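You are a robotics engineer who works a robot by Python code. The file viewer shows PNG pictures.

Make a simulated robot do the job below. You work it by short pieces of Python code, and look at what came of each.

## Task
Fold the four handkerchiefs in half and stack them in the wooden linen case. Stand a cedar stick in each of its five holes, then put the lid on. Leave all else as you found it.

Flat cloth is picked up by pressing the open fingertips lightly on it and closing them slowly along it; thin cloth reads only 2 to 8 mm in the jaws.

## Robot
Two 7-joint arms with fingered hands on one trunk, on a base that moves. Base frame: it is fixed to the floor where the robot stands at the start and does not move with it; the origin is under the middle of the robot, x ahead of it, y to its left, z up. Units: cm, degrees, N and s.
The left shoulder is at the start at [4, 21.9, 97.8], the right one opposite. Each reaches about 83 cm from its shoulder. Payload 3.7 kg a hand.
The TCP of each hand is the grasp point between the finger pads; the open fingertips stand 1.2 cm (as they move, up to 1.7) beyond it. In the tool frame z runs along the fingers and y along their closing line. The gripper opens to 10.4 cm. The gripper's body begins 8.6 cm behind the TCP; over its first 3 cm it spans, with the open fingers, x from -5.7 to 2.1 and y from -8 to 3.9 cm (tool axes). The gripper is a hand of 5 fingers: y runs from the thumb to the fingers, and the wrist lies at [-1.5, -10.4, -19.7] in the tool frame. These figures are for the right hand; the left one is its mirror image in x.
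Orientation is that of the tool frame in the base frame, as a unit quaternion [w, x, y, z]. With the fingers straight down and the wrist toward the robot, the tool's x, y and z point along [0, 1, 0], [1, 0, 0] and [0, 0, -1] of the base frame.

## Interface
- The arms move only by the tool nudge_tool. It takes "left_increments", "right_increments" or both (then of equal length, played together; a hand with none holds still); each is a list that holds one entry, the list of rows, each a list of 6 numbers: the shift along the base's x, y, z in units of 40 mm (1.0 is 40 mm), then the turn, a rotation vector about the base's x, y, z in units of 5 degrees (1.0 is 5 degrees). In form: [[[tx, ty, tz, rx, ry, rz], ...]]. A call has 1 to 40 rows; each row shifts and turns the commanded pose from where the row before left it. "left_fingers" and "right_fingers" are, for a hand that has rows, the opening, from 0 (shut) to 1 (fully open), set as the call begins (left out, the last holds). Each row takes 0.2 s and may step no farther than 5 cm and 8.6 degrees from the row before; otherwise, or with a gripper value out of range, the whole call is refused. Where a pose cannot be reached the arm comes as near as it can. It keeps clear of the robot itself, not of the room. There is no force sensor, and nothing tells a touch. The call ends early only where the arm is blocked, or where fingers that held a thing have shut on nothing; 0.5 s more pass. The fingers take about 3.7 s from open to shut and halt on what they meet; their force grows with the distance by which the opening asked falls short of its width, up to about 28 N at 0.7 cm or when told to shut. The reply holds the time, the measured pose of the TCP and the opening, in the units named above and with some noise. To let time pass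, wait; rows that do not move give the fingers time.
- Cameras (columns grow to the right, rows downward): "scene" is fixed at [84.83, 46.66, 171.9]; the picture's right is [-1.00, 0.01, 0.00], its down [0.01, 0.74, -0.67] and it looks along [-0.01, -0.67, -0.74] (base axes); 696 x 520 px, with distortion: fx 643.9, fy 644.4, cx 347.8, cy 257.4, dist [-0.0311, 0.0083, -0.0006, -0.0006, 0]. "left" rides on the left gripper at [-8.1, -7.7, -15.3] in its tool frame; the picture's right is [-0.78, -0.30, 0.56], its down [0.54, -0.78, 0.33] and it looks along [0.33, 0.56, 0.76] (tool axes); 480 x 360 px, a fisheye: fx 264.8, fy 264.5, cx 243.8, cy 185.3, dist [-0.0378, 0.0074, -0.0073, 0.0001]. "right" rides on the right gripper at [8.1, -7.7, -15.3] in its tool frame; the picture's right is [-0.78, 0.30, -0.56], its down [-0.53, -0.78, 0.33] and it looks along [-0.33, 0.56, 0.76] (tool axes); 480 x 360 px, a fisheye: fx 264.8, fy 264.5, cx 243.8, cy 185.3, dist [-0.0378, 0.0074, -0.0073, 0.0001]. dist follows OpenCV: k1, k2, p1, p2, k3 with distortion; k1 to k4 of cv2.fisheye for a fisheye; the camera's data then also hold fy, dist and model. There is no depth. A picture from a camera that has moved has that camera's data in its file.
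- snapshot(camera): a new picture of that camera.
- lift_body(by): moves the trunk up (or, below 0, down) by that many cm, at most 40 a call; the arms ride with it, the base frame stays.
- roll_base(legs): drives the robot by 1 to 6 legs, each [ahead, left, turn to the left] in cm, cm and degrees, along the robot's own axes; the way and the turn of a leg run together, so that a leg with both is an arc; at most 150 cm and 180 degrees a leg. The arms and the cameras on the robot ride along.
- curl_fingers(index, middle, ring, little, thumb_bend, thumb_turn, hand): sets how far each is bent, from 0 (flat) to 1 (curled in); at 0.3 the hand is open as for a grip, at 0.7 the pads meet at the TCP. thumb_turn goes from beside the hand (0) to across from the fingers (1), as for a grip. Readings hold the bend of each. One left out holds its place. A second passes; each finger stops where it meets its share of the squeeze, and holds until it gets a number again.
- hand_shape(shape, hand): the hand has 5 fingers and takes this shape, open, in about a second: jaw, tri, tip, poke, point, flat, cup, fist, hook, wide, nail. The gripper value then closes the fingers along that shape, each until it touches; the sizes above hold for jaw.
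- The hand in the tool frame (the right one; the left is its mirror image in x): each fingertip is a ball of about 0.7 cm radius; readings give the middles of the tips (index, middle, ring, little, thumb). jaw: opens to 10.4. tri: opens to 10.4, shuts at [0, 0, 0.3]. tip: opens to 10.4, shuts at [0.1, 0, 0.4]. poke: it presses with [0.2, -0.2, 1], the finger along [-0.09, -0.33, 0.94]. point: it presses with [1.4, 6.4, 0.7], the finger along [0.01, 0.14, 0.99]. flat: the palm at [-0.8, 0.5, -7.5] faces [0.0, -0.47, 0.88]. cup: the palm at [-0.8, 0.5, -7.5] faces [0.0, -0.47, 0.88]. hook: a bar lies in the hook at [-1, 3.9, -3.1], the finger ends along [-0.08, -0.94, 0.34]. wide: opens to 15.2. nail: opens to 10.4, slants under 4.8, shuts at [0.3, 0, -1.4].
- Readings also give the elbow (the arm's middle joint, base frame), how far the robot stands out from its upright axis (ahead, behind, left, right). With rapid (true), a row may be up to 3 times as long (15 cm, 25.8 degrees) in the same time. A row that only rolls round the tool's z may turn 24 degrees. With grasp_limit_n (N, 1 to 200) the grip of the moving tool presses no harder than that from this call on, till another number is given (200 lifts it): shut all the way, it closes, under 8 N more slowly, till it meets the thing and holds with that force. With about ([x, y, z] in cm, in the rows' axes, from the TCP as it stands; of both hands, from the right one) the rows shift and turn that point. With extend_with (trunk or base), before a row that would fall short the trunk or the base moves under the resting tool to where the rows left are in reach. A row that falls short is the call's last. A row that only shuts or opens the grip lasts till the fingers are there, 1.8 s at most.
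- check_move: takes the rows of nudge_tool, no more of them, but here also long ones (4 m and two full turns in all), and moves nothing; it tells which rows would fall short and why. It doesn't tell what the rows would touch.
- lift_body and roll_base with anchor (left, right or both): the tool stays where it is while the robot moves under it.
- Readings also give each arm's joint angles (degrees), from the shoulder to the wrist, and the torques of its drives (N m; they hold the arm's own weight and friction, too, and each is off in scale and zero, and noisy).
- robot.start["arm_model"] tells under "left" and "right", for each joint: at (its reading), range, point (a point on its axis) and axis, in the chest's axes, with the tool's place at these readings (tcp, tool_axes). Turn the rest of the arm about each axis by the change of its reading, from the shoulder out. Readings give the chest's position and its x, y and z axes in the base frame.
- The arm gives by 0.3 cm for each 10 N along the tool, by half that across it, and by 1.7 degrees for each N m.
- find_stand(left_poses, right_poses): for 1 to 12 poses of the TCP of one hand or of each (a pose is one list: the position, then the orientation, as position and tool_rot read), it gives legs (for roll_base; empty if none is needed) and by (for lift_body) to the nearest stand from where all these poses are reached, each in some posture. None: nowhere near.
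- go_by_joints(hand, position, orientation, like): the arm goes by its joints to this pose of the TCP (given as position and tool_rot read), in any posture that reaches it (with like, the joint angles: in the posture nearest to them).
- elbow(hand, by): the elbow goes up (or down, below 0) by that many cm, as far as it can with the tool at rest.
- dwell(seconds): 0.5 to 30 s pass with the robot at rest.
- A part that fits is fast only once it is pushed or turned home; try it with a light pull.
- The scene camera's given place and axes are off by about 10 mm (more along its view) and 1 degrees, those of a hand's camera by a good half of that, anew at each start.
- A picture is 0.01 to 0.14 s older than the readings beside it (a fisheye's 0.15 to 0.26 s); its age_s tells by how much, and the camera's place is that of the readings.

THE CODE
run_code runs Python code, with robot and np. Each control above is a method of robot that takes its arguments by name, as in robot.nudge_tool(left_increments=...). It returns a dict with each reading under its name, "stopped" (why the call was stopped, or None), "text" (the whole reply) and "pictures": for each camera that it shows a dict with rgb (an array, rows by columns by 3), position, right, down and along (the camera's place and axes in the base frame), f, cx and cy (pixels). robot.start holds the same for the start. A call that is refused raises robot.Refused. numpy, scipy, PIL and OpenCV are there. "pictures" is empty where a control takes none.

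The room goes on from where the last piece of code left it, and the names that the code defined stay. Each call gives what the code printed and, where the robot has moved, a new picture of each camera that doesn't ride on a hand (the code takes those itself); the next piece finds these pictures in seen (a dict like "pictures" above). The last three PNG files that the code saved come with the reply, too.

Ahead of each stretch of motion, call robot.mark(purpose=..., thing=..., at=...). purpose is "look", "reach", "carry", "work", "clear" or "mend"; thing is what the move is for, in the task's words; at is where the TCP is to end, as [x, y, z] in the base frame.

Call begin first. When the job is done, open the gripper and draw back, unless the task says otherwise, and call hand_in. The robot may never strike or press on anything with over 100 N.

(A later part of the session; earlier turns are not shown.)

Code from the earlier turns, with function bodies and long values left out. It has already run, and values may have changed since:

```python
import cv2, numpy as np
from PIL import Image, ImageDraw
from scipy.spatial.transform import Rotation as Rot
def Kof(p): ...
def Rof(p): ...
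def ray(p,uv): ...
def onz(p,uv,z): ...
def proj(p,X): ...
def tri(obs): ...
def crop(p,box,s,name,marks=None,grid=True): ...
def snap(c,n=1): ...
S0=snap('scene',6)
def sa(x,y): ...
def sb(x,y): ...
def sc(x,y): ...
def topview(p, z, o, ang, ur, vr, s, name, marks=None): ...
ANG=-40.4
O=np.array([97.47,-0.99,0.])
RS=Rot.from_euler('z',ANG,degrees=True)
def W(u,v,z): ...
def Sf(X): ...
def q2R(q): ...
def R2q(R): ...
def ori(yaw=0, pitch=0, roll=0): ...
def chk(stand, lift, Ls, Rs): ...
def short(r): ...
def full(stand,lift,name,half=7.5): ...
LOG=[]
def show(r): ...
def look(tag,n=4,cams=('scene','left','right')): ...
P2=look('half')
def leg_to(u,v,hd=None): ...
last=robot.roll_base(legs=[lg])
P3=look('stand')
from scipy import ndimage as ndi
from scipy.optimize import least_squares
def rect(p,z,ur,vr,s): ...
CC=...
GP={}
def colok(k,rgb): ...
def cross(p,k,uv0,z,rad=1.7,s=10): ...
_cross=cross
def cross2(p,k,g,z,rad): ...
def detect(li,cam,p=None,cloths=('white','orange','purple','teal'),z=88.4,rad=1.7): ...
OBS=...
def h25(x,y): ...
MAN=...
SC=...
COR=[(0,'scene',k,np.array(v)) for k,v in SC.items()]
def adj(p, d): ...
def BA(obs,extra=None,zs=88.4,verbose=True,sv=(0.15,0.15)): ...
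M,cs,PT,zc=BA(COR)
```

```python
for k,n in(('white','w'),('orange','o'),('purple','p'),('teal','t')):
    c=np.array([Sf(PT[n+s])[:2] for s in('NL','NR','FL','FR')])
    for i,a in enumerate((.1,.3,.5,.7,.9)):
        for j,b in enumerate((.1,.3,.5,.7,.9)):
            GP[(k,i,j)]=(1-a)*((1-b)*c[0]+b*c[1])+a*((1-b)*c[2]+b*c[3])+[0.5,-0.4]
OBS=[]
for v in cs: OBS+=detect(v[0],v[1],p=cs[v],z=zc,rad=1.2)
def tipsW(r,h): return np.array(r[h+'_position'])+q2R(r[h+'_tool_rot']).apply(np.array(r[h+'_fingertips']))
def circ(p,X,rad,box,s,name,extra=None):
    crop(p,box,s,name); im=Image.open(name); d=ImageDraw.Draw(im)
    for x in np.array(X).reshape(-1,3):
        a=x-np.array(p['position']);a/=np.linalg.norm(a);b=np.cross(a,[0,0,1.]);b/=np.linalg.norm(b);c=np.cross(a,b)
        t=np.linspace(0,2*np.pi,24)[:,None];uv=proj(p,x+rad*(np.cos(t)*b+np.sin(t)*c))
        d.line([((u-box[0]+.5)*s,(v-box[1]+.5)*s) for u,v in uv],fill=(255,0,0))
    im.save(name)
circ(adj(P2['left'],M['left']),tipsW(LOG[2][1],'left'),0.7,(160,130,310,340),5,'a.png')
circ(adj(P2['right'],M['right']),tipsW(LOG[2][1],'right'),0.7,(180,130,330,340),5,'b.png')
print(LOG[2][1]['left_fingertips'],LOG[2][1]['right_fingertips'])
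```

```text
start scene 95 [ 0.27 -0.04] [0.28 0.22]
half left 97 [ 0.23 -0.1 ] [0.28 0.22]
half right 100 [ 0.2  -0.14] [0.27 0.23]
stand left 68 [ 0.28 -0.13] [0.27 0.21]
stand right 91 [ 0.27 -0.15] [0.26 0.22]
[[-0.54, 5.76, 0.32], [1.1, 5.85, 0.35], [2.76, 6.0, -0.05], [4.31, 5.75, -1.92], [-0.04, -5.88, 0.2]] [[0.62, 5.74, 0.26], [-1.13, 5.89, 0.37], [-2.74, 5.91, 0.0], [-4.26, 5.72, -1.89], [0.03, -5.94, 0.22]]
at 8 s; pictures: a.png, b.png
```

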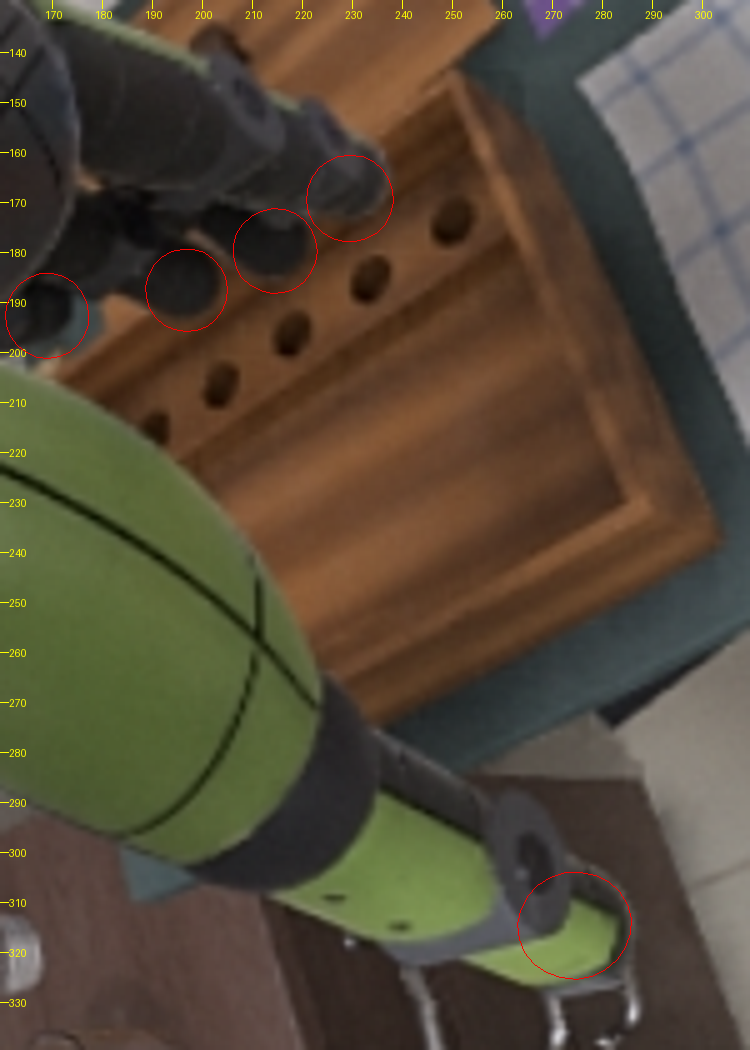

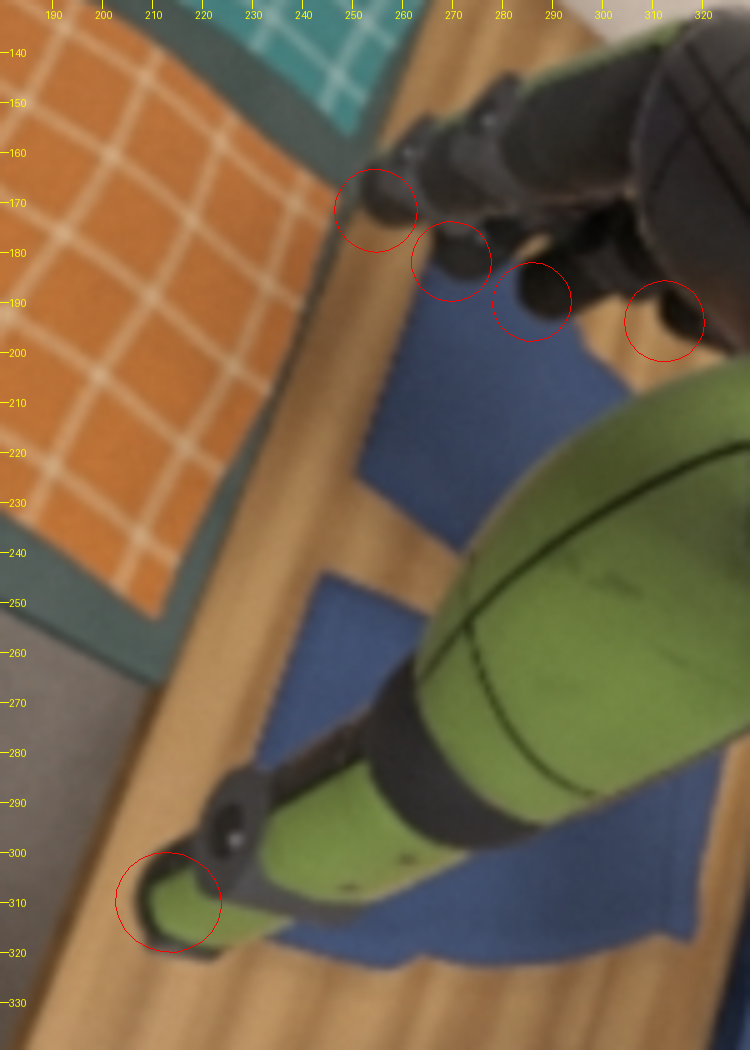

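```python
TIP={'left':([0,1,2,4],[(229.5,165.5),(214,177),(196.5,185.5),(275,316)]),'right':([0,1,2,4],[(259,167.5),(273.5,178.5),(290.5,186),(216.5,311.5)])}
def tipres(M):
    return np.concatenate([((proj(adj(P2[h],M[h]),tipsW(LOG[2][1],h)[TIP[h][0]])-np.array(TIP[h][1]))/2.0).ravel() for h in('left','right')])
from scipy.sparse import lil_matrix
def BA(obs,extra=tipres,zs=88.0,sv=(0.15,0.15),px=0.4):
    # points are eliminated: each is the weighted mean of its views' hits on the plane
    keys=sorted({o[2] for o in obs},key=str); ki={k:i for i,k in enumerate(keys)}
    views=sorted({(o[0],o[1]) for o in obs}); hv=[v for v in views if v[1]!='scene']
    G={v:(np.array([ki[o[2]] for o in obs if (o[0],o[1])==v]),np.array([o[3] for o in obs if (o[0],o[1])==v])) for v in views}
    Wt={}
    for v in views:
        p=LOG[v[0]][2][v[1]];X=onz(p,G[v][1],zs);J=np.stack([(proj(p,X+e*.01)-proj(p,X))/.01 for e in np.eye(3)[:2]],-1);Wt[v]=J
    n0=19+6*len(hv)
    def cams(x):
        M={'scene':x[0:6],'left':x[6:12],'right':x[12:18]}; out={}
        for v in views:
            p=adj(LOG[v[0]][2][v[1]],M[v[1]])
            if v in hv: i=19+6*hv.index(v); p=adj(p,x[i:i+6])
            out[v]=p
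        return M,out
    def pts(cs,z):
        A=np.zeros((len(keys),2,2));b=np.zeros((len(keys),2));H={}
        for v in views:
            H[v]=onz(cs[v],G[v][1],z)[:,:2];N=np.einsum('nij,nik->njk',Wt[v],Wt[v]);np.add.at(A,G[v][0],N);np.add.at(b,G[v][0],np.einsum('njk,nk->nj',N,H[v]))
        X=np.linalg.solve(A,b[...,None])[...,0]
        return X,{v:np.einsum('nij,nj->ni',Wt[v],H[v]-X[G[v][0]]) for v in views}
    def f(x):
        M,cs=cams(x); X,e=pts(cs,x[18]); r=[(e[v]/px).ravel() for v in views]
        r.append(x[0:6]/[.7,.7,1.2,.7,.7,.7]); r.append(x[6:18]/np.tile([.35,.35,.6,.4,.4,.4],2))
        r.append(x[19:n0]/np.tile([sv[0]]*3+[sv[1]]*3,len(hv)))
        if extra: r.append(extra(M))
        return np.concatenate(r)
    s=least_squares(f,np.r_[np.zeros(18),zs,np.zeros(6*len(hv))],diff_step=None,x_scale=1.0)
    s=least_squares(f,s.x,loss='soft_l1',f_scale=2.0,max_nfev=20); x=s.x; M,cs=cams(x); X,e=pts(cs,x[18])
    cov=np.linalg.inv(s.jac.T@s.jac); print('z',x[18].round(2),'+-',np.sqrt(cov[18,18]).round(2)); print(M)
    for v in views: print(v,len(G[v][0]),'rms',np.sqrt(np.mean(e[v]**2)).round(2), x[19+6*hv.index(v):25+6*hv.index(v)] if v in hv else '')
    return M,cs,{k:np.r_[X[ki[k]],x[18]] for k in keys},x[18]
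M,cs,PT,zc=BA(OBS+COR)
print(tipres(M)*2)
for k in CC: print(k,np.array([Sf(PT[(k,2,j)])[:2] for j in range(5)]).tolist().__repr__()[:0],np.array([Sf(PT[(k,2,j)])[:2] for j in range(5)]).T)
topview(cs[(0,'scene')],zc,O,ANG,(-5,65),(-100,5),13,'a.png');
topview(cs[(2,'left')],zc,O,ANG,(-5,65),(-100,5),13,'b.png');
```

```text
z 87.44 +- 0.34
{'scene': array([ 0.11,  0.47, -0.21,  0.36, -0.76, -0.3 ]), 'left': array([ 0.24,  0.37,  1.04,  0.19, -0.43,  0.65]), 'right': array([ 0.08,  0.  , -0.02, -0.11, -0.36,  0.56])}
(0, 'scene') 109 rms 0.1 
(2, 'left') 111 rms 0.1 [ 0.03  0.02 -0.02  0.04 -0.02  0.02]
(2, 'right') 114 rms 0.11 [ 0.04 -0.11 -0.03  0.06  0.    0.03]
(3, 'left') 78 rms 0.09 [ 0.13  0.04  0.02 -0.01  0.01  0.06]
(3, 'right') 103 rms 0.11 [ 0.01 -0.06 -0.03 -0.01 -0.03  0.02]
[-0.62  1.01 -0.3   0.35 -0.73 -0.08  0.01 -1.29 -0.65  1.41  0.18  0.81 -0.47  1.53  0.34 -1.05]
white  [[ 17.62  17.58  17.82  17.65  16.93]
 [-43.03 -48.06 -53.08 -58.17 -63.15]]
orange  [[ 17.77  17.73  17.96  17.76  17.06]
 [-70.64 -75.65 -80.66 -85.72 -90.77]]
purple  [[ 46.45  46.39  46.62  46.43  45.74]
 [-42.84 -47.87 -52.9  -57.95 -62.96]]
teal  [[ 46.6   46.57  46.77  46.58  45.89]
 [-70.43 -75.47 -80.48 -85.51 -90.55]]
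at 8 s; pictures: a.png, b.png
```

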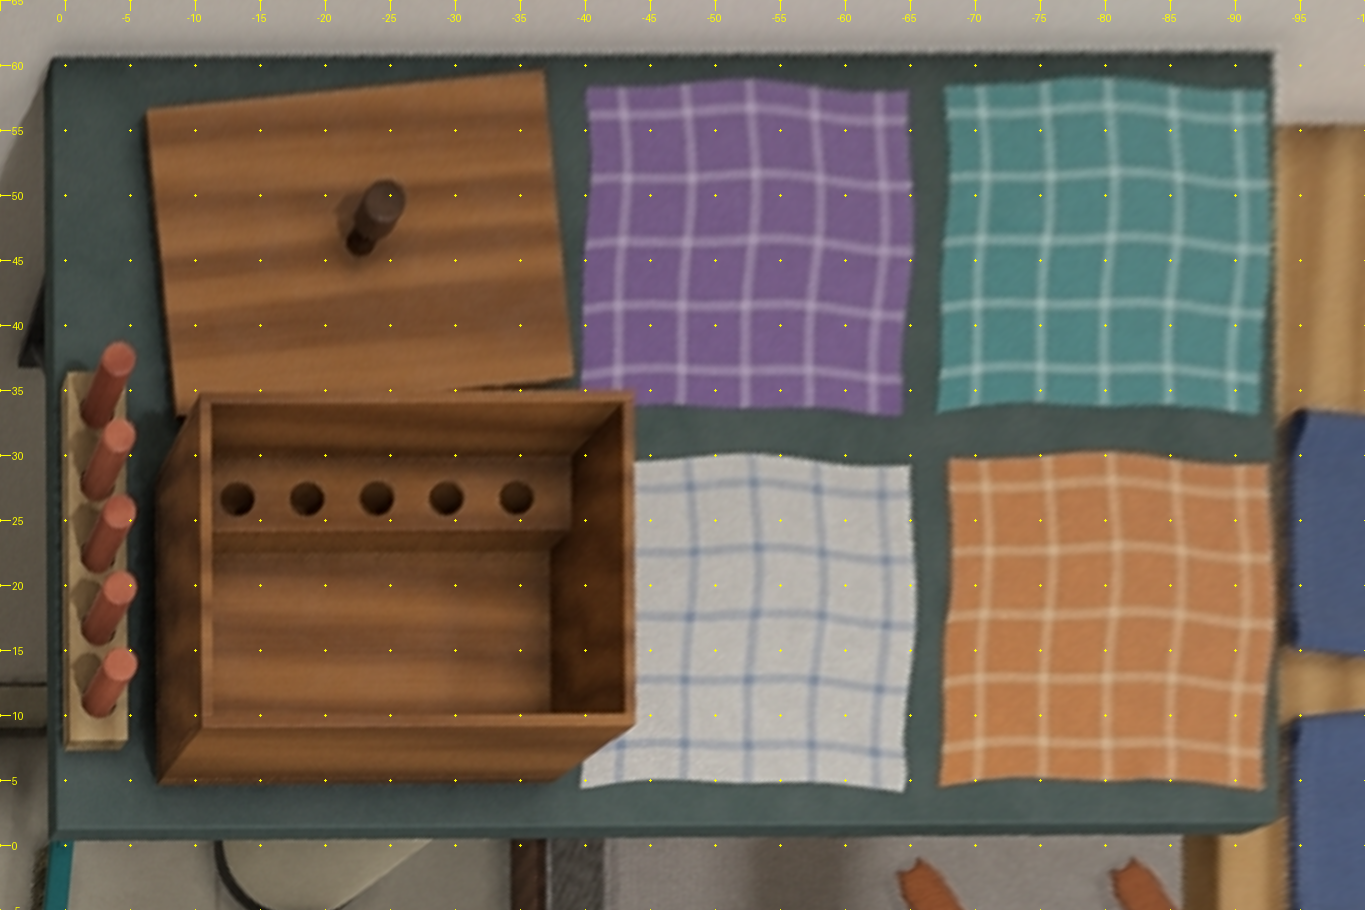

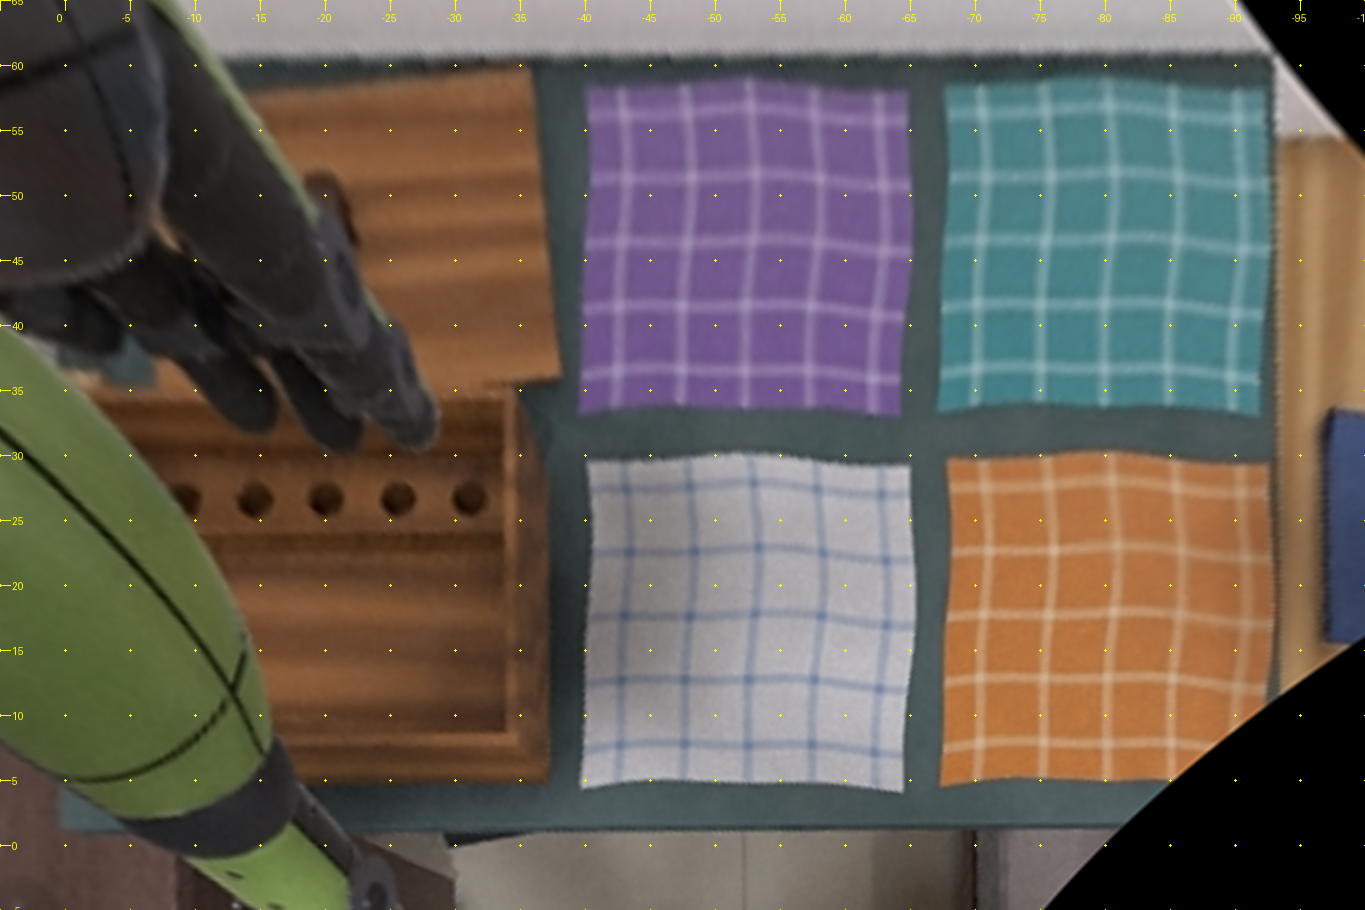

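```python
Sx=cs[(0,'scene')]
def cam(p,name): return adj(p,M[name])
crop(cam(P2['scene'],'scene'),(400,0,640,140),5,'a.png',marks=proj(Sx,[P2['right']['position'],P2['left']['position'],LOG[2][1]['right_position']]))
crop(P3['left'],(190,195,410,360),6,'b.png')
crop(S0,(165,155,410,365),5.5,'c.png')
```

```text
at 8 s; pictures: a.png, b.png, c.png
```

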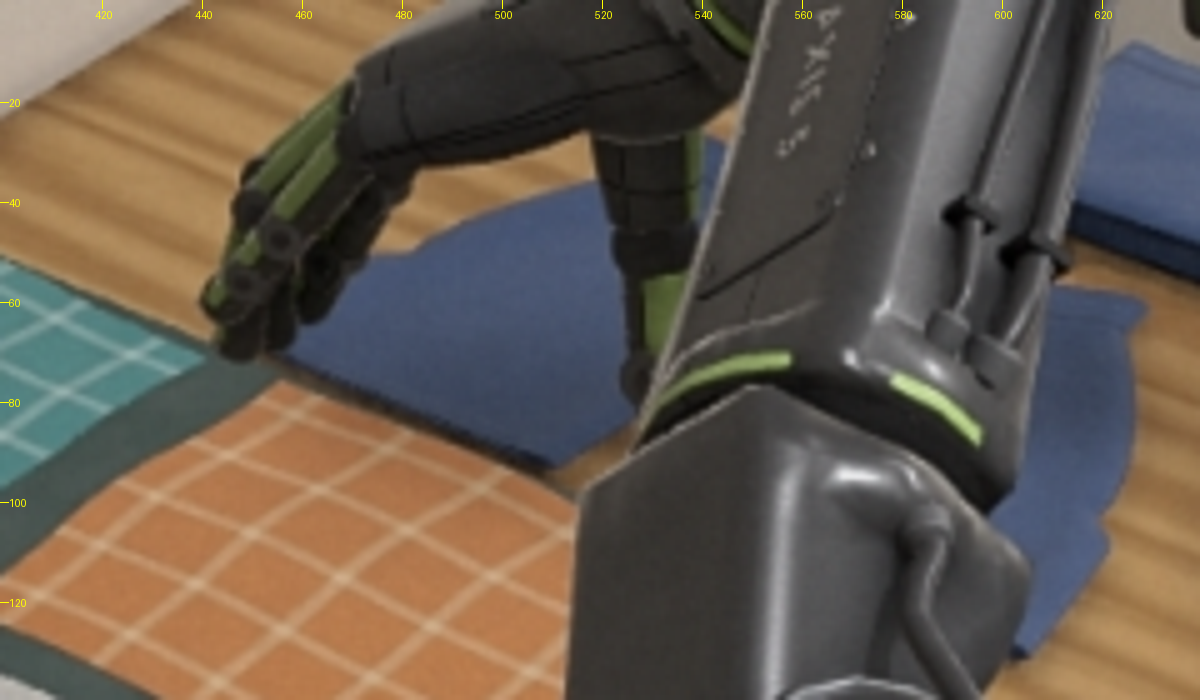

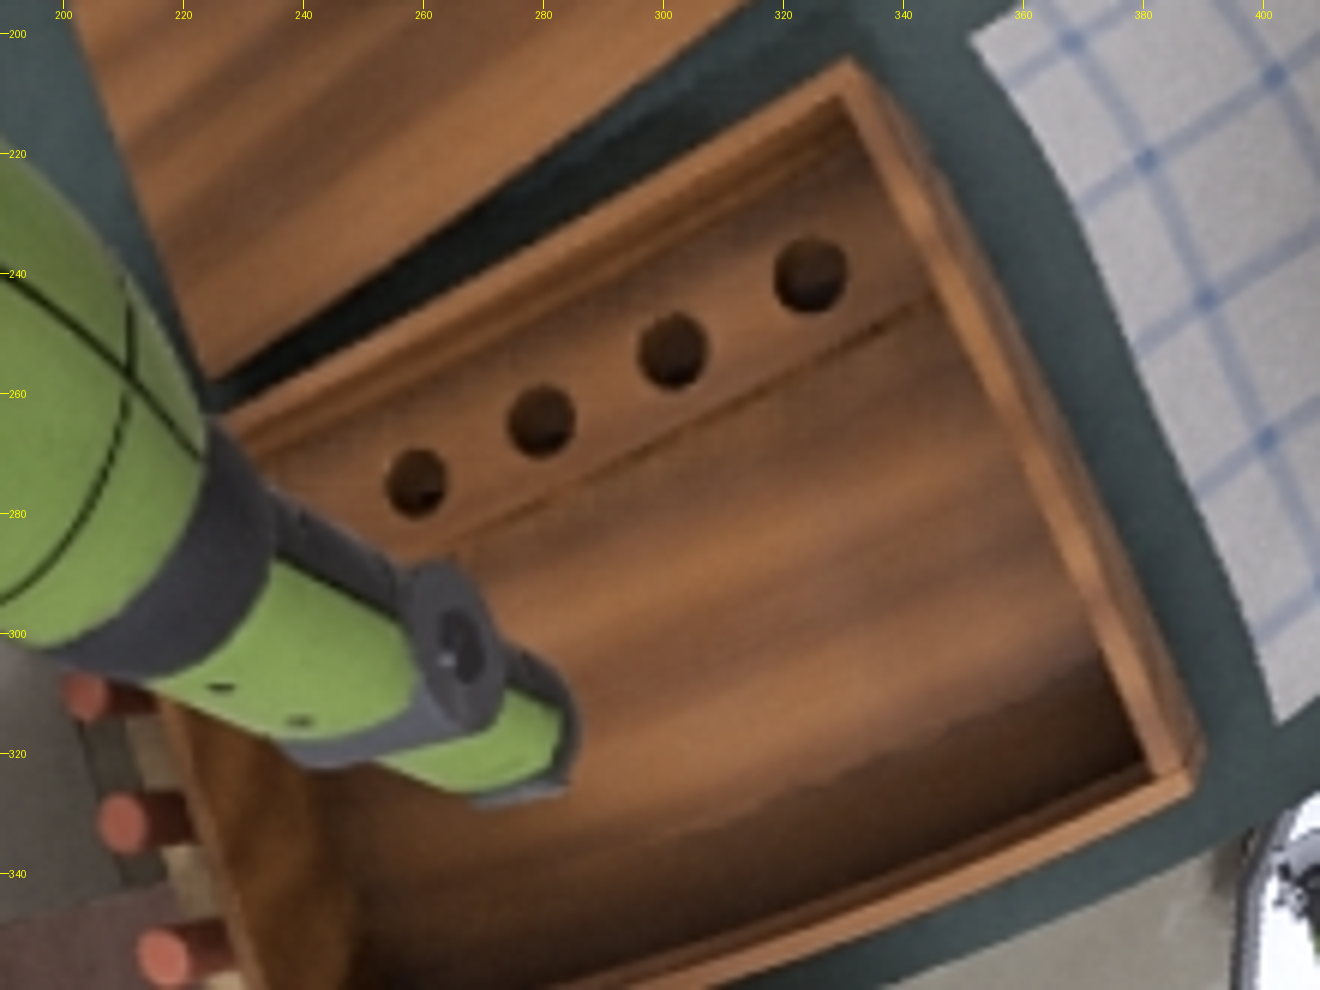

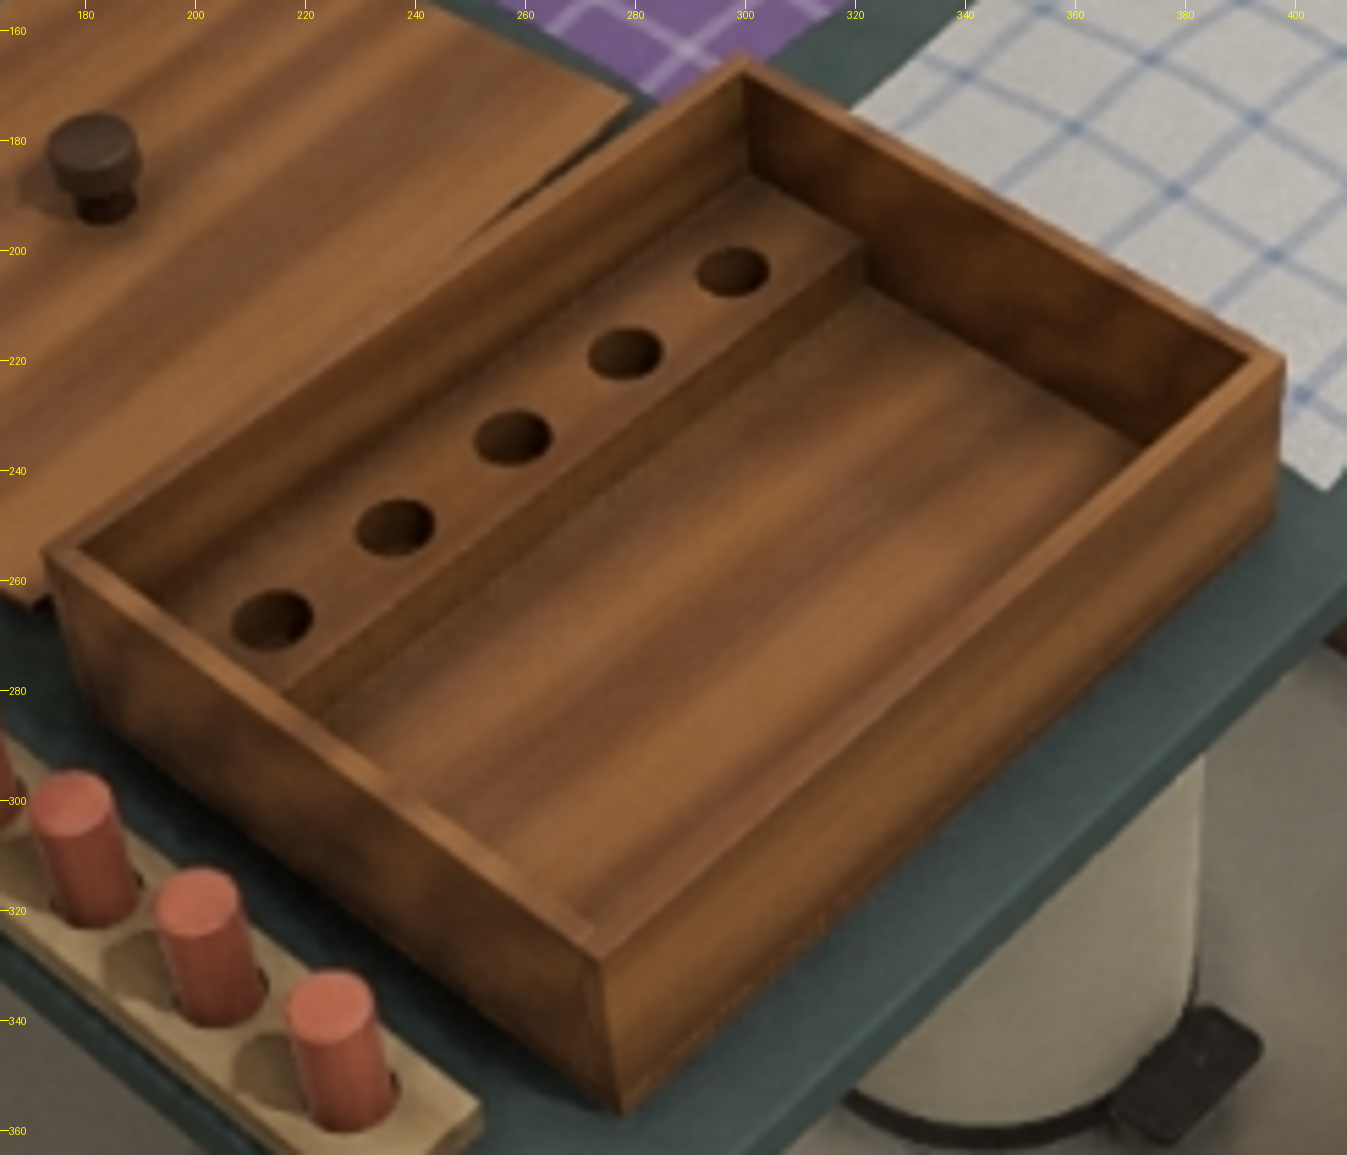

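```python
def px(box,s,x,y): return (box[0]+x/s-.5,box[1]+y/s-.5)
def A(x,y): return px((165,155),5.5,x,y)
def B(x,y): return px((190,195),6,x,y)
L3=cs[(3,'left')]
for k,(a,b) in {'BRo':(A(745,55),B(851,57)),'BRi':(A(744,71),B(842,97)),'FRo':(A(1286,358),B(1194,788)),'FRi':(A(1249,358),B(1151,769)),
 'h5':(A(732,272),B(810,275)),'h4':(A(625,354),B(673,351)),'h3':(A(512,438),B(542,421)),'h2':(A(395,527),B(417,485)),
 's1':(A(330,1003),B(163,957)),'s2':(A(197,900),B(122,823)),'s3':(A(71,802),B(86,693))}.items():
    X,e=tri([(Sx,a),(L3,b)]); print(k,Sf(X),e)
print('rim',Sf(onz(Sx,[A(41,551),A(79,549),A(600,960),A(598,936)],94.6)))
print('bottom',Sf(onz(Sx,[A(623,1116),A(1274,520)],87.3)))
print('bar',Sf(onz(Sx,[A(748,172),A(863,245),A(282,692),A(272,620)],90.3)))
for z in(88,88.3,88.6): print('floor',z,Sf(onz(Sx,[A(866,285),A(1143,445)],z)))
```

```text
BRo [ 28.08 -37.25  94.92] [0.08, 0.08]
BRi [ 27.19 -36.44  95.13] [0.04, 0.04]
FRo [  4.81 -37.38  94.94] [0.02, 0.02]
FRi [  5.77 -36.58  94.94] [0.09, 0.09]
h5 [ 24.29 -32.37  90.52] [0.02, 0.02]
h4 [ 24.28 -27.22  90.46] [0.01, 0.01]
h3 [ 24.24 -22.06  90.48] [0.05, 0.05]
h2 [ 24.14 -16.86  90.56] [0.05, 0.05]
s1 [10.31 -2.11 93.15] [0.02, 0.02]
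s2 [15.77 -2.07 93.15] [0.02, 0.02]
s3 [21.13 -2.03 93.16] [0.05, 0.05]
rim [[28.32 -7.05 94.6 ]
 [27.51 -7.85 94.6 ]
 [ 4.86 -7.25 94.6 ]
 [ 5.47 -7.78 94.6 ]]
bottom [[  4.8   -7.16  87.3 ]
 [  5.   -37.6   87.3 ]]
bar [[ 27.61 -36.61  90.3 ]
 [ 22.   -36.41  90.3 ]
 [ 21.92 -10.07  90.3 ]
 [ 24.38 -11.83  90.3 ]]
floor 88 [[ 22.31 -36.78  88.  ]
 [ 10.04 -36.95  88.  ]]
floor 88.3 [[ 22.08 -36.54  88.3 ]
 [  9.86 -36.72  88.3 ]]
floor 88.6 [[ 21.86 -36.31  88.6 ]
 [  9.67 -36.48  88.6 ]]
at 8 s; pictures: none, as the robot has not moved
```

```python
from scipy.spatial.transform import Slerp
CMD={}
def sync(hs=('left','right')):
    for h in hs: CMD[h]=(np.array(last[h+'_position'],float),q2R(last[h+'_tool_rot']))
sync()
def wp(w):
    w=list(w)+[0]*(6-len(w)); return W(*w[:3]),RS*ori(*w[3:6])
def plan(paths,step=3.0,astep=6.0,n=None,rnd=0,ease=True,start=None):
    # paths: hand -> list of waypoints (same count); corners rounded over rnd cm
    start=start or CMD
    P={h:[start[h]]+[w if isinstance(w,tuple) and isinstance(w[-1],Rot) else wp(w) for w in ws] for h,ws in paths.items()}
    m=len(next(iter(P.values())))
    seg=[max(max(np.linalg.norm(P[h][i+1][0]-P[h][i][0]),np.degrees((P[h][i+1][1]*P[h][i][1].inv()).magnitude())*step/astep,1e-3) for h in P) for i in range(m-1)]
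    T=np.r_[0,np.cumsum(seg)];L=T[-1]
    if n is None: n=int(np.ceil(L/step))+(1 if ease and L>step else 0)
    n=max(n,1); w=np.ones(n)
    if ease and n>=3: w[0]=w[-1]=0.5
    if ease and n>=8: w[0]=w[-1]=0.35; w[1]=w[-2]=0.75
    s=np.r_[0,np.cumsum(w)]/w.sum()*L; s[-1]=L
    out={};end={}
    for h in P:
        X=np.array([p[0] for p in P[h]]);sl=Slerp(T,Rot.concatenate([p[1] for p in P[h]]))
        def at(t): return np.array([np.interp(t,T,X[:,k]) for k in range(3)])
        pos=[np.mean([at(t+d) for d in np.linspace(-1,1,9)*min(rnd,t,L-t)],0) for t in s];Rr=sl(np.clip(s,0,L))
        out[h]=[[float(x) for x in np.r_[(pos[i+1]-pos[i])/4,np.degrees((Rr[i+1]*Rr[i].inv()).as_rotvec())/5]] for i in range(n)]
        end[h]=P[h][-1]
    return out,end
def move(L=None,R=None,lf=None,rf=None,check=True,dry=False,pad=0,pre=0,quiet=False,kw={},**k):
    global last
    paths={h:w for h,w in(('left',L),('right',R)) if w is not None}
    rows,end=plan(paths,**k)
    a={h+'_increments':[[[0.]*6]*pre+r+[[0.]*6]*pad] for h,r in rows.items()}
    if check or dry:
        c=robot.check_move(**a)
        if dry or 'every row is in reach' not in c['text']:
            print('CHECK',len(next(iter(rows.values()))),short(c))
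            if dry: return
            raise RuntimeError('not in reach')
    if lf is not None: a['left_fingers']=float(lf)
    if rf is not None: a['right_fingers']=float(rf)
    last=robot.nudge_tool(**a,**kw); CMD.update(end)
    if not quiet: show(last)
    if last['stopped']: print(last['text']); sync(paths.keys())
    return last
def mark(p,t,w): robot.mark(purpose=p,thing=t,at=[float(x) for x in W(*w[:3])])
mark('reach','white handkerchief',(17.3,-45.7,89))
move(L=[(17.3,-41,104)],R=[(17.3,-64.4,104)],lf=0.6,rf=0.6,step=3.0)
print(last['left_fingertips'],last['right_fingertips'],last['left_bend'])
P4=look('hover1')
crop(P4['left'],(0,0,480,360),2.5,'a.png');crop(P4['right'],(0,0,480,360),2.5,'b.png')
```

```text
stopped None t 11.3 base [43.05, -22.22, -39.3] baseS [-27.68 -51.44] chest z 117.72
  left [ 17.17 -40.99 104.1 ] ypr [0.2  0.21 0.1 ] w 6.27 q [103.6, 38.6, -92.1, 123.2, 65.5, -85.9, 85.2]
  right [ 17.11 -64.43 104.12] ypr [-0.21  0.1   0.05] w 6.31 q [101.6, 46.7, -89.7, 126.6, -115.0, 86.6, -98.4]
[[-0.58, 3.75, 0.42], [1.15, 3.85, 0.36], [2.68, 3.91, -0.1], [4.32, 4.01, -1.18], [0.01, -3.86, 0.26]] [[0.6, 3.79, 0.42], [-1.17, 3.78, 0.45], [-2.71, 3.91, 0.01], [-4.19, 4.08, -1.16], [0.01, -3.86, 0.29]] [0.46, 0.46, 0.46, 0.46, 0.46, 0.99]
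at 11 s; pictures: scene, a.png, b.png
```

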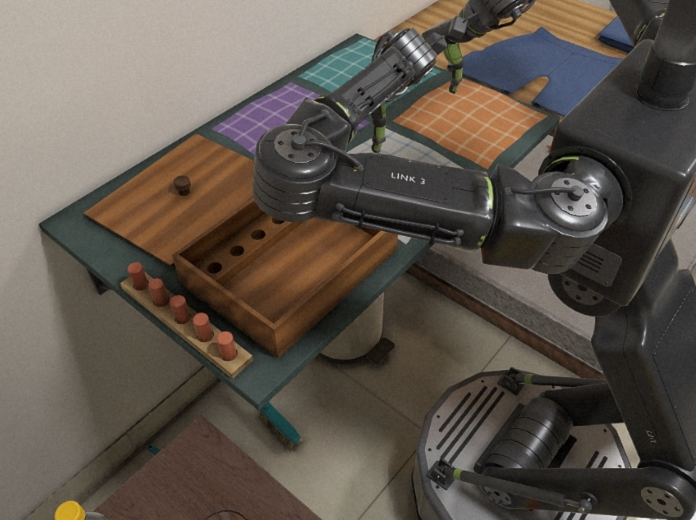

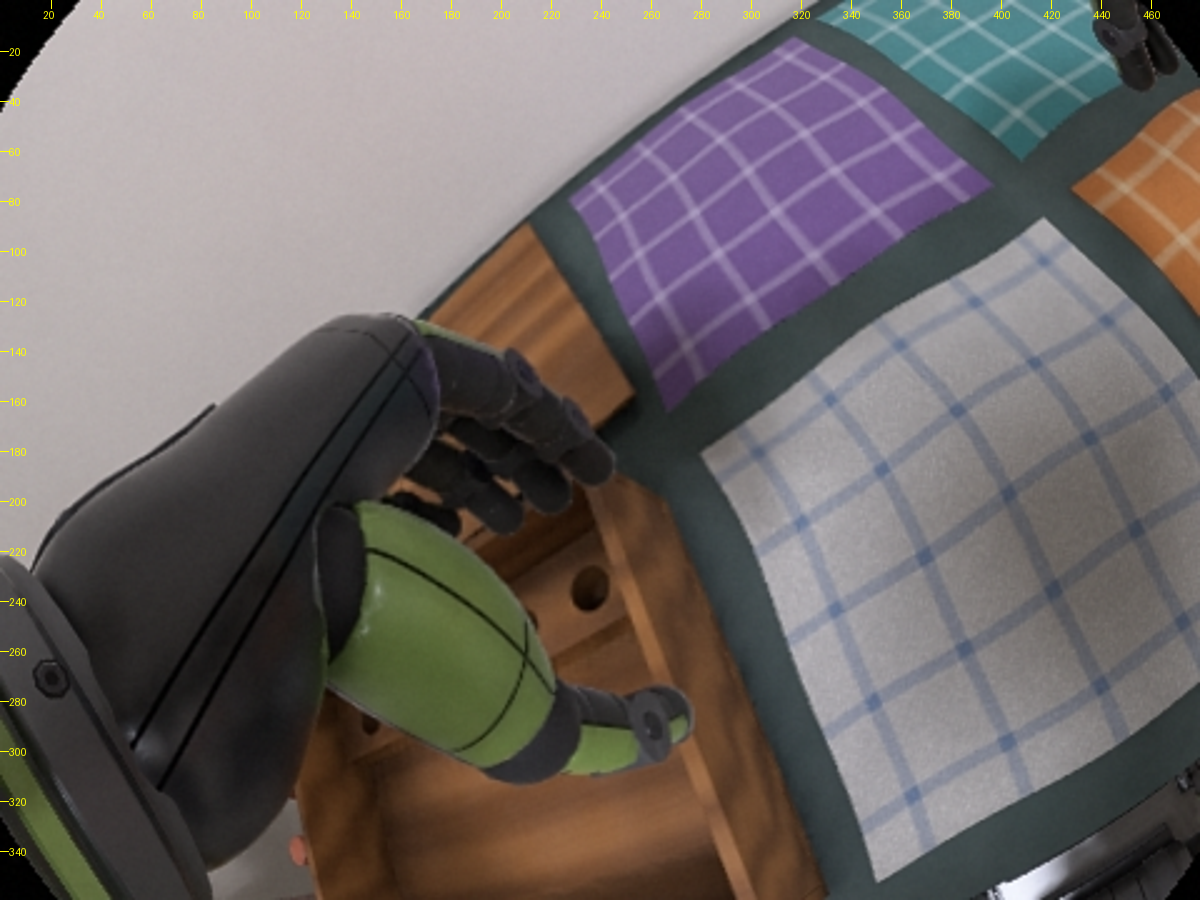

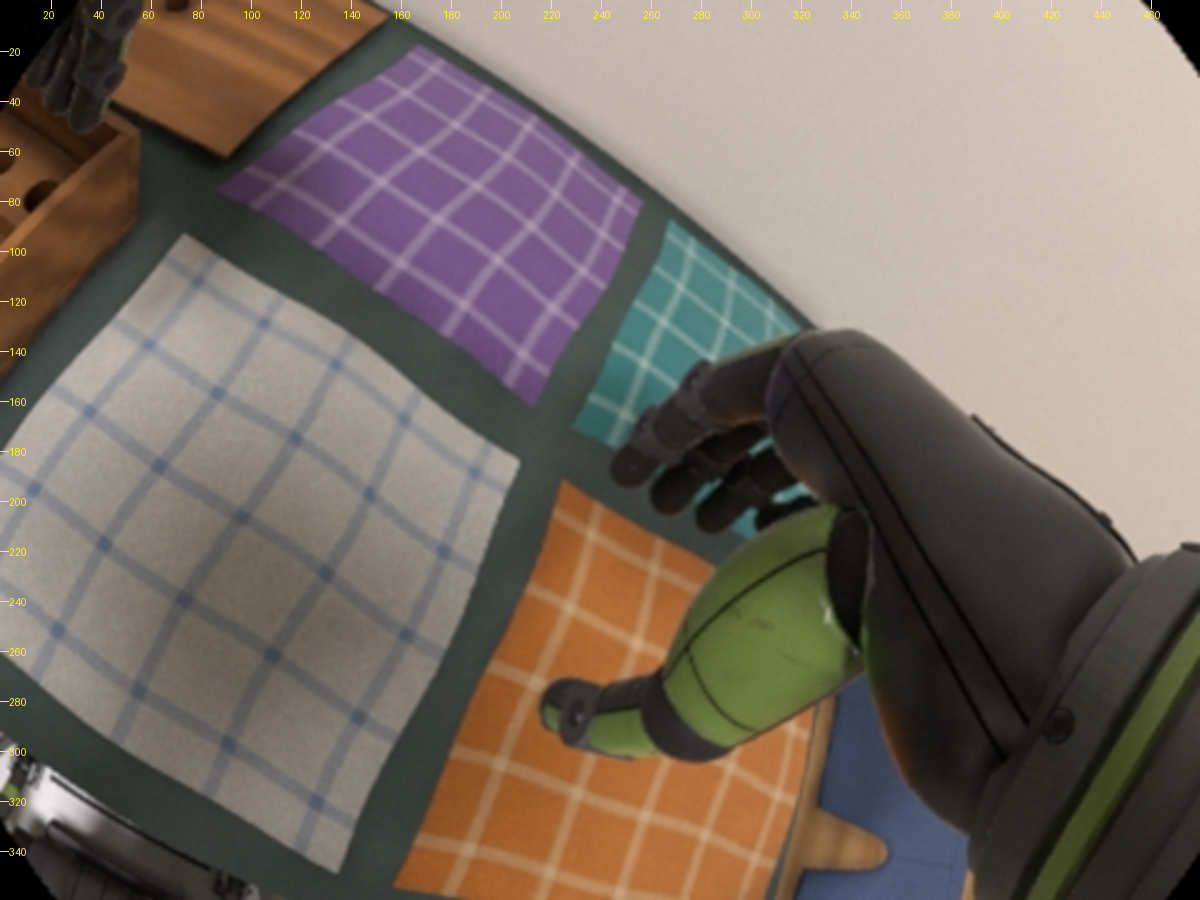

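```python
for key in GP:
    if key in PT: GP[key]=Sf(PT[key])[:2]
for c in('left','right'): OBS+=detect(4,c,p=cam(P4[c],c),z=zc,rad=1.2)
M,cs,PT,zc=BA(OBS+COR)
Sx=cs[(0,'scene')]
for k in CC: print(k,np.mean([Sf(PT[(k,i,j)]) for i in range(5) for j in range(5)],0))
crop(P4['scene'],(330,0,560,170),5,'a.png',marks=proj(Sx,[P4['right']['position'],P4['left']['position']]))
circ(cs[(4,'left')],np.r_[tipsW(last,'left'),tipsW(last,'right')],0.7,(160,0,480,320),3.5,'b.png')
circ(cs[(4,'right')],np.r_[tipsW(last,'left'),tipsW(last,'right')],0.7,(0,0,330,320),3.5,'c.png')
```

```text
hover1 left 53 [0.05 0.03] [0.06 0.05]
hover1 right 63 [-0.15  0.04] [0.09 0.07]
z 87.32 +- 0.24
{'scene': array([ 0.05,  0.55, -0.37,  0.37, -0.77, -0.28]), 'left': array([ 0.25,  0.4 ,  1.04,  0.25, -0.44,  0.64]), 'right': array([ 0.05, -0.01, -0.02, -0.13, -0.26,  0.61])}
(0, 'scene') 109 rms 0.1 
(2, 'left') 111 rms 0.11 [ 0.04  0.01  0.01  0.01 -0.01  0.03]
(2, 'right') 114 rms 0.11 [ 0.05 -0.07 -0.03  0.07 -0.05  0.01]
(3, 'left') 78 rms 0.09 [ 0.14  0.01  0.06 -0.02 -0.    0.06]
(3, 'right') 103 rms 0.11 [ 0.02 -0.05 -0.    0.01 -0.07 -0.01]
(4, 'left') 53 rms 0.04 [ 0.01  0.08 -0.07  0.04  0.01 -0.02]
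(4, 'right') 63 rms 0.05 [-0.   -0.08 -0.02 -0.03  0.12  0.06]
white [ 17.61 -52.92  87.32]
orange [ 17.74 -80.57  87.32]
purple [ 46.48 -52.74  87.32]
teal [ 46.63 -80.38  87.32]
at 11 s; pictures: a.png, b.png, c.png
```

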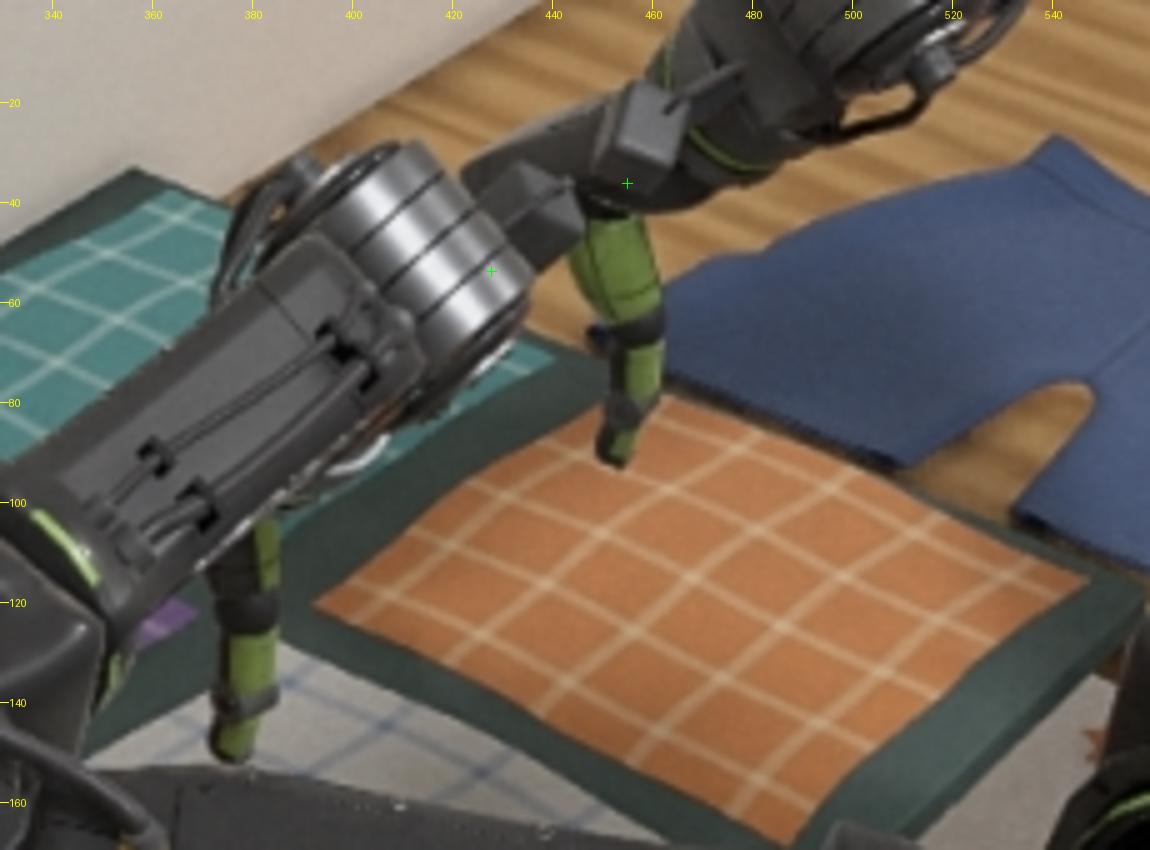

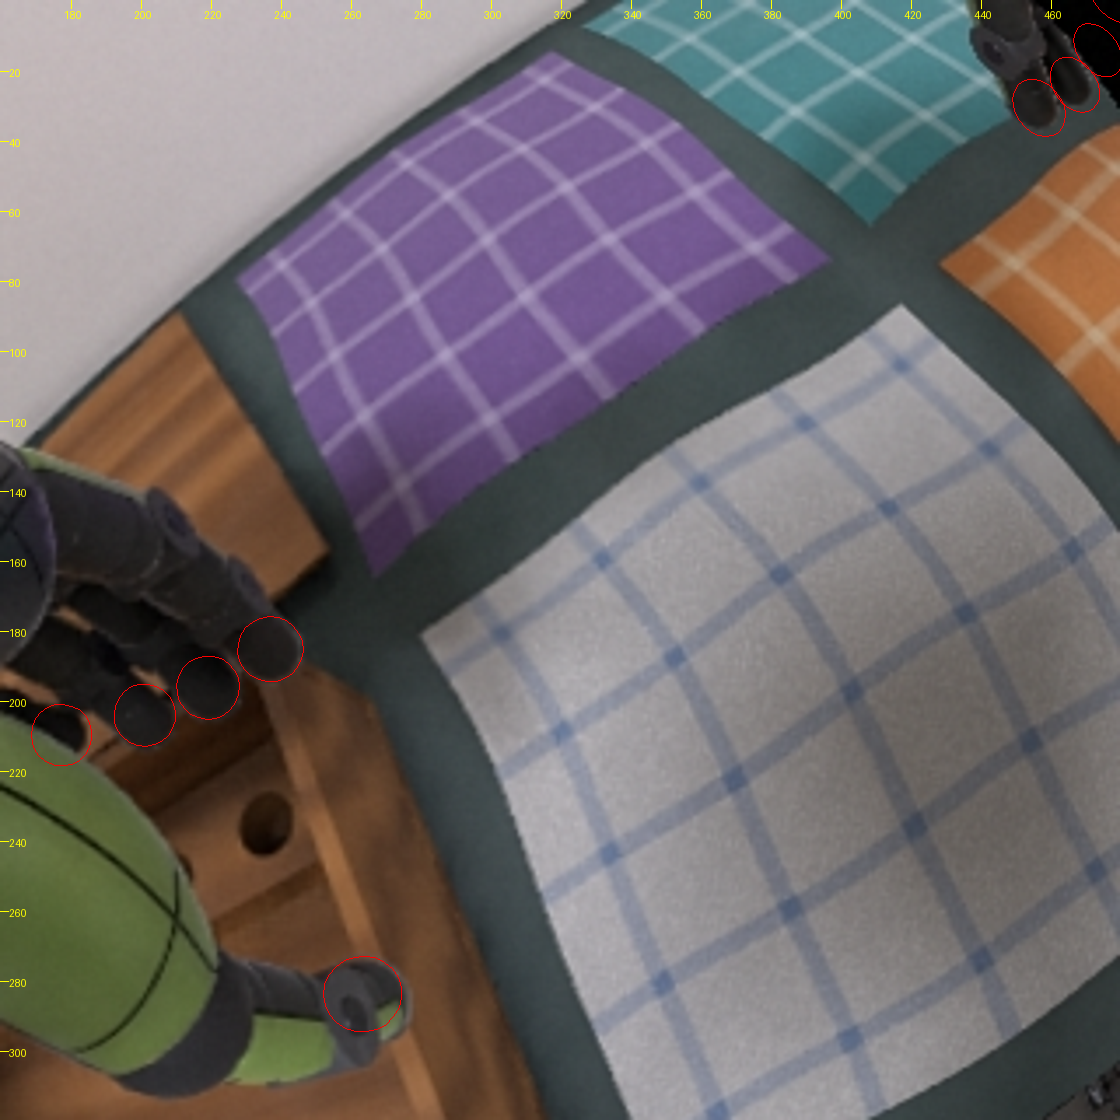

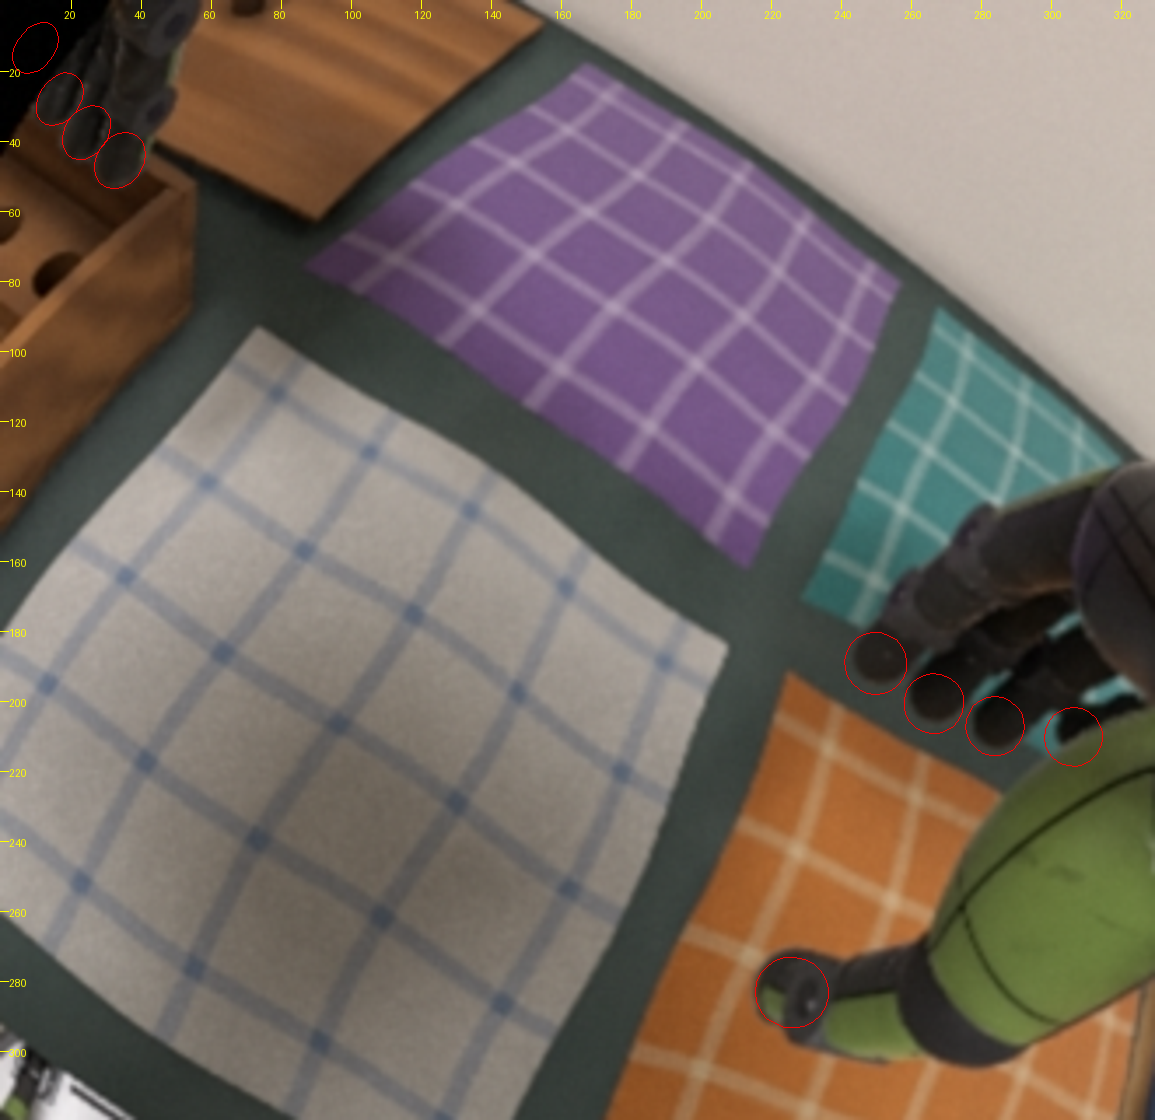

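```python
HALF=7.7
def two(u,v,z,pitch=-2,half=None,du=0):
    h=HALF if half is None else half
    return (u+du,v+h,z,-6,pitch,-9),(u-du,v-h,z,6,pitch,9)
def move2(ws,f=None,**k):
    P=[two(*w) for w in ws]
    return move(L=[p[0] for p in P],R=[p[1] for p in P],lf=f,rf=f,**k)
def feel(r=None):
    r=r or last
    for h in('left','right'):
        print(' ',h,'err',Sf(r[h+'_position'])-Sf(CMD[h][0]),'tipz',tipsW(r,h)[:,2],'bend',r[h+'_bend'],'tq',r[h+'_joint torques'])
move2([(17.5,-53.1,97,-2,8.2),(17.5,-53.1,89.6)],f=0.42,step=2.5,rnd=3)
feel()
P5=look('white low')
crop(P5['left'],(0,0,480,360),2.5,'a.png');crop(P5['right'],(0,0,480,360),2.5,'b.png')
crop(P5['scene'],(260,40,520,260),4,'c.png')
```

```text
stopped None t 13.3 base [43.05, -22.22, -39.3] baseS [-27.68 -51.44] chest z 117.68
  left [ 17.29 -45.34  89.67] ypr [-5.99 -2.11 -8.63] w 4.41 q [83.8, 37.2, -101.8, 121.7, 37.3, -68.3, 93.7]
  right [ 17.26 -60.79  89.7 ] ypr [ 6.   -1.94  9.09] w 4.41 q [80.6, 47.0, -98.5, 125.2, -143.1, 66.4, -91.1]
  left err [-0.21  0.06  0.07] tipz [89.46 89.16 89.36 90.32 89.3 ] bend [0.54, 0.53, 0.53, 0.53, 0.52, 1.0] tq [13.43, 1.78, 5.27, 1.83, -0.81, 0.04, -0.01]
  right err [-0.24  0.01  0.1 ] tipz [89.56 89.22 89.36 90.44 89.3 ] bend [0.54, 0.53, 0.53, 0.53, 0.52, 1.0] tq [8.21, 0.29, 5.4, 0.02, -0.53, -0.05, 0.11]
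at 13 s; pictures: scene, a.png, b.png, c.png
```

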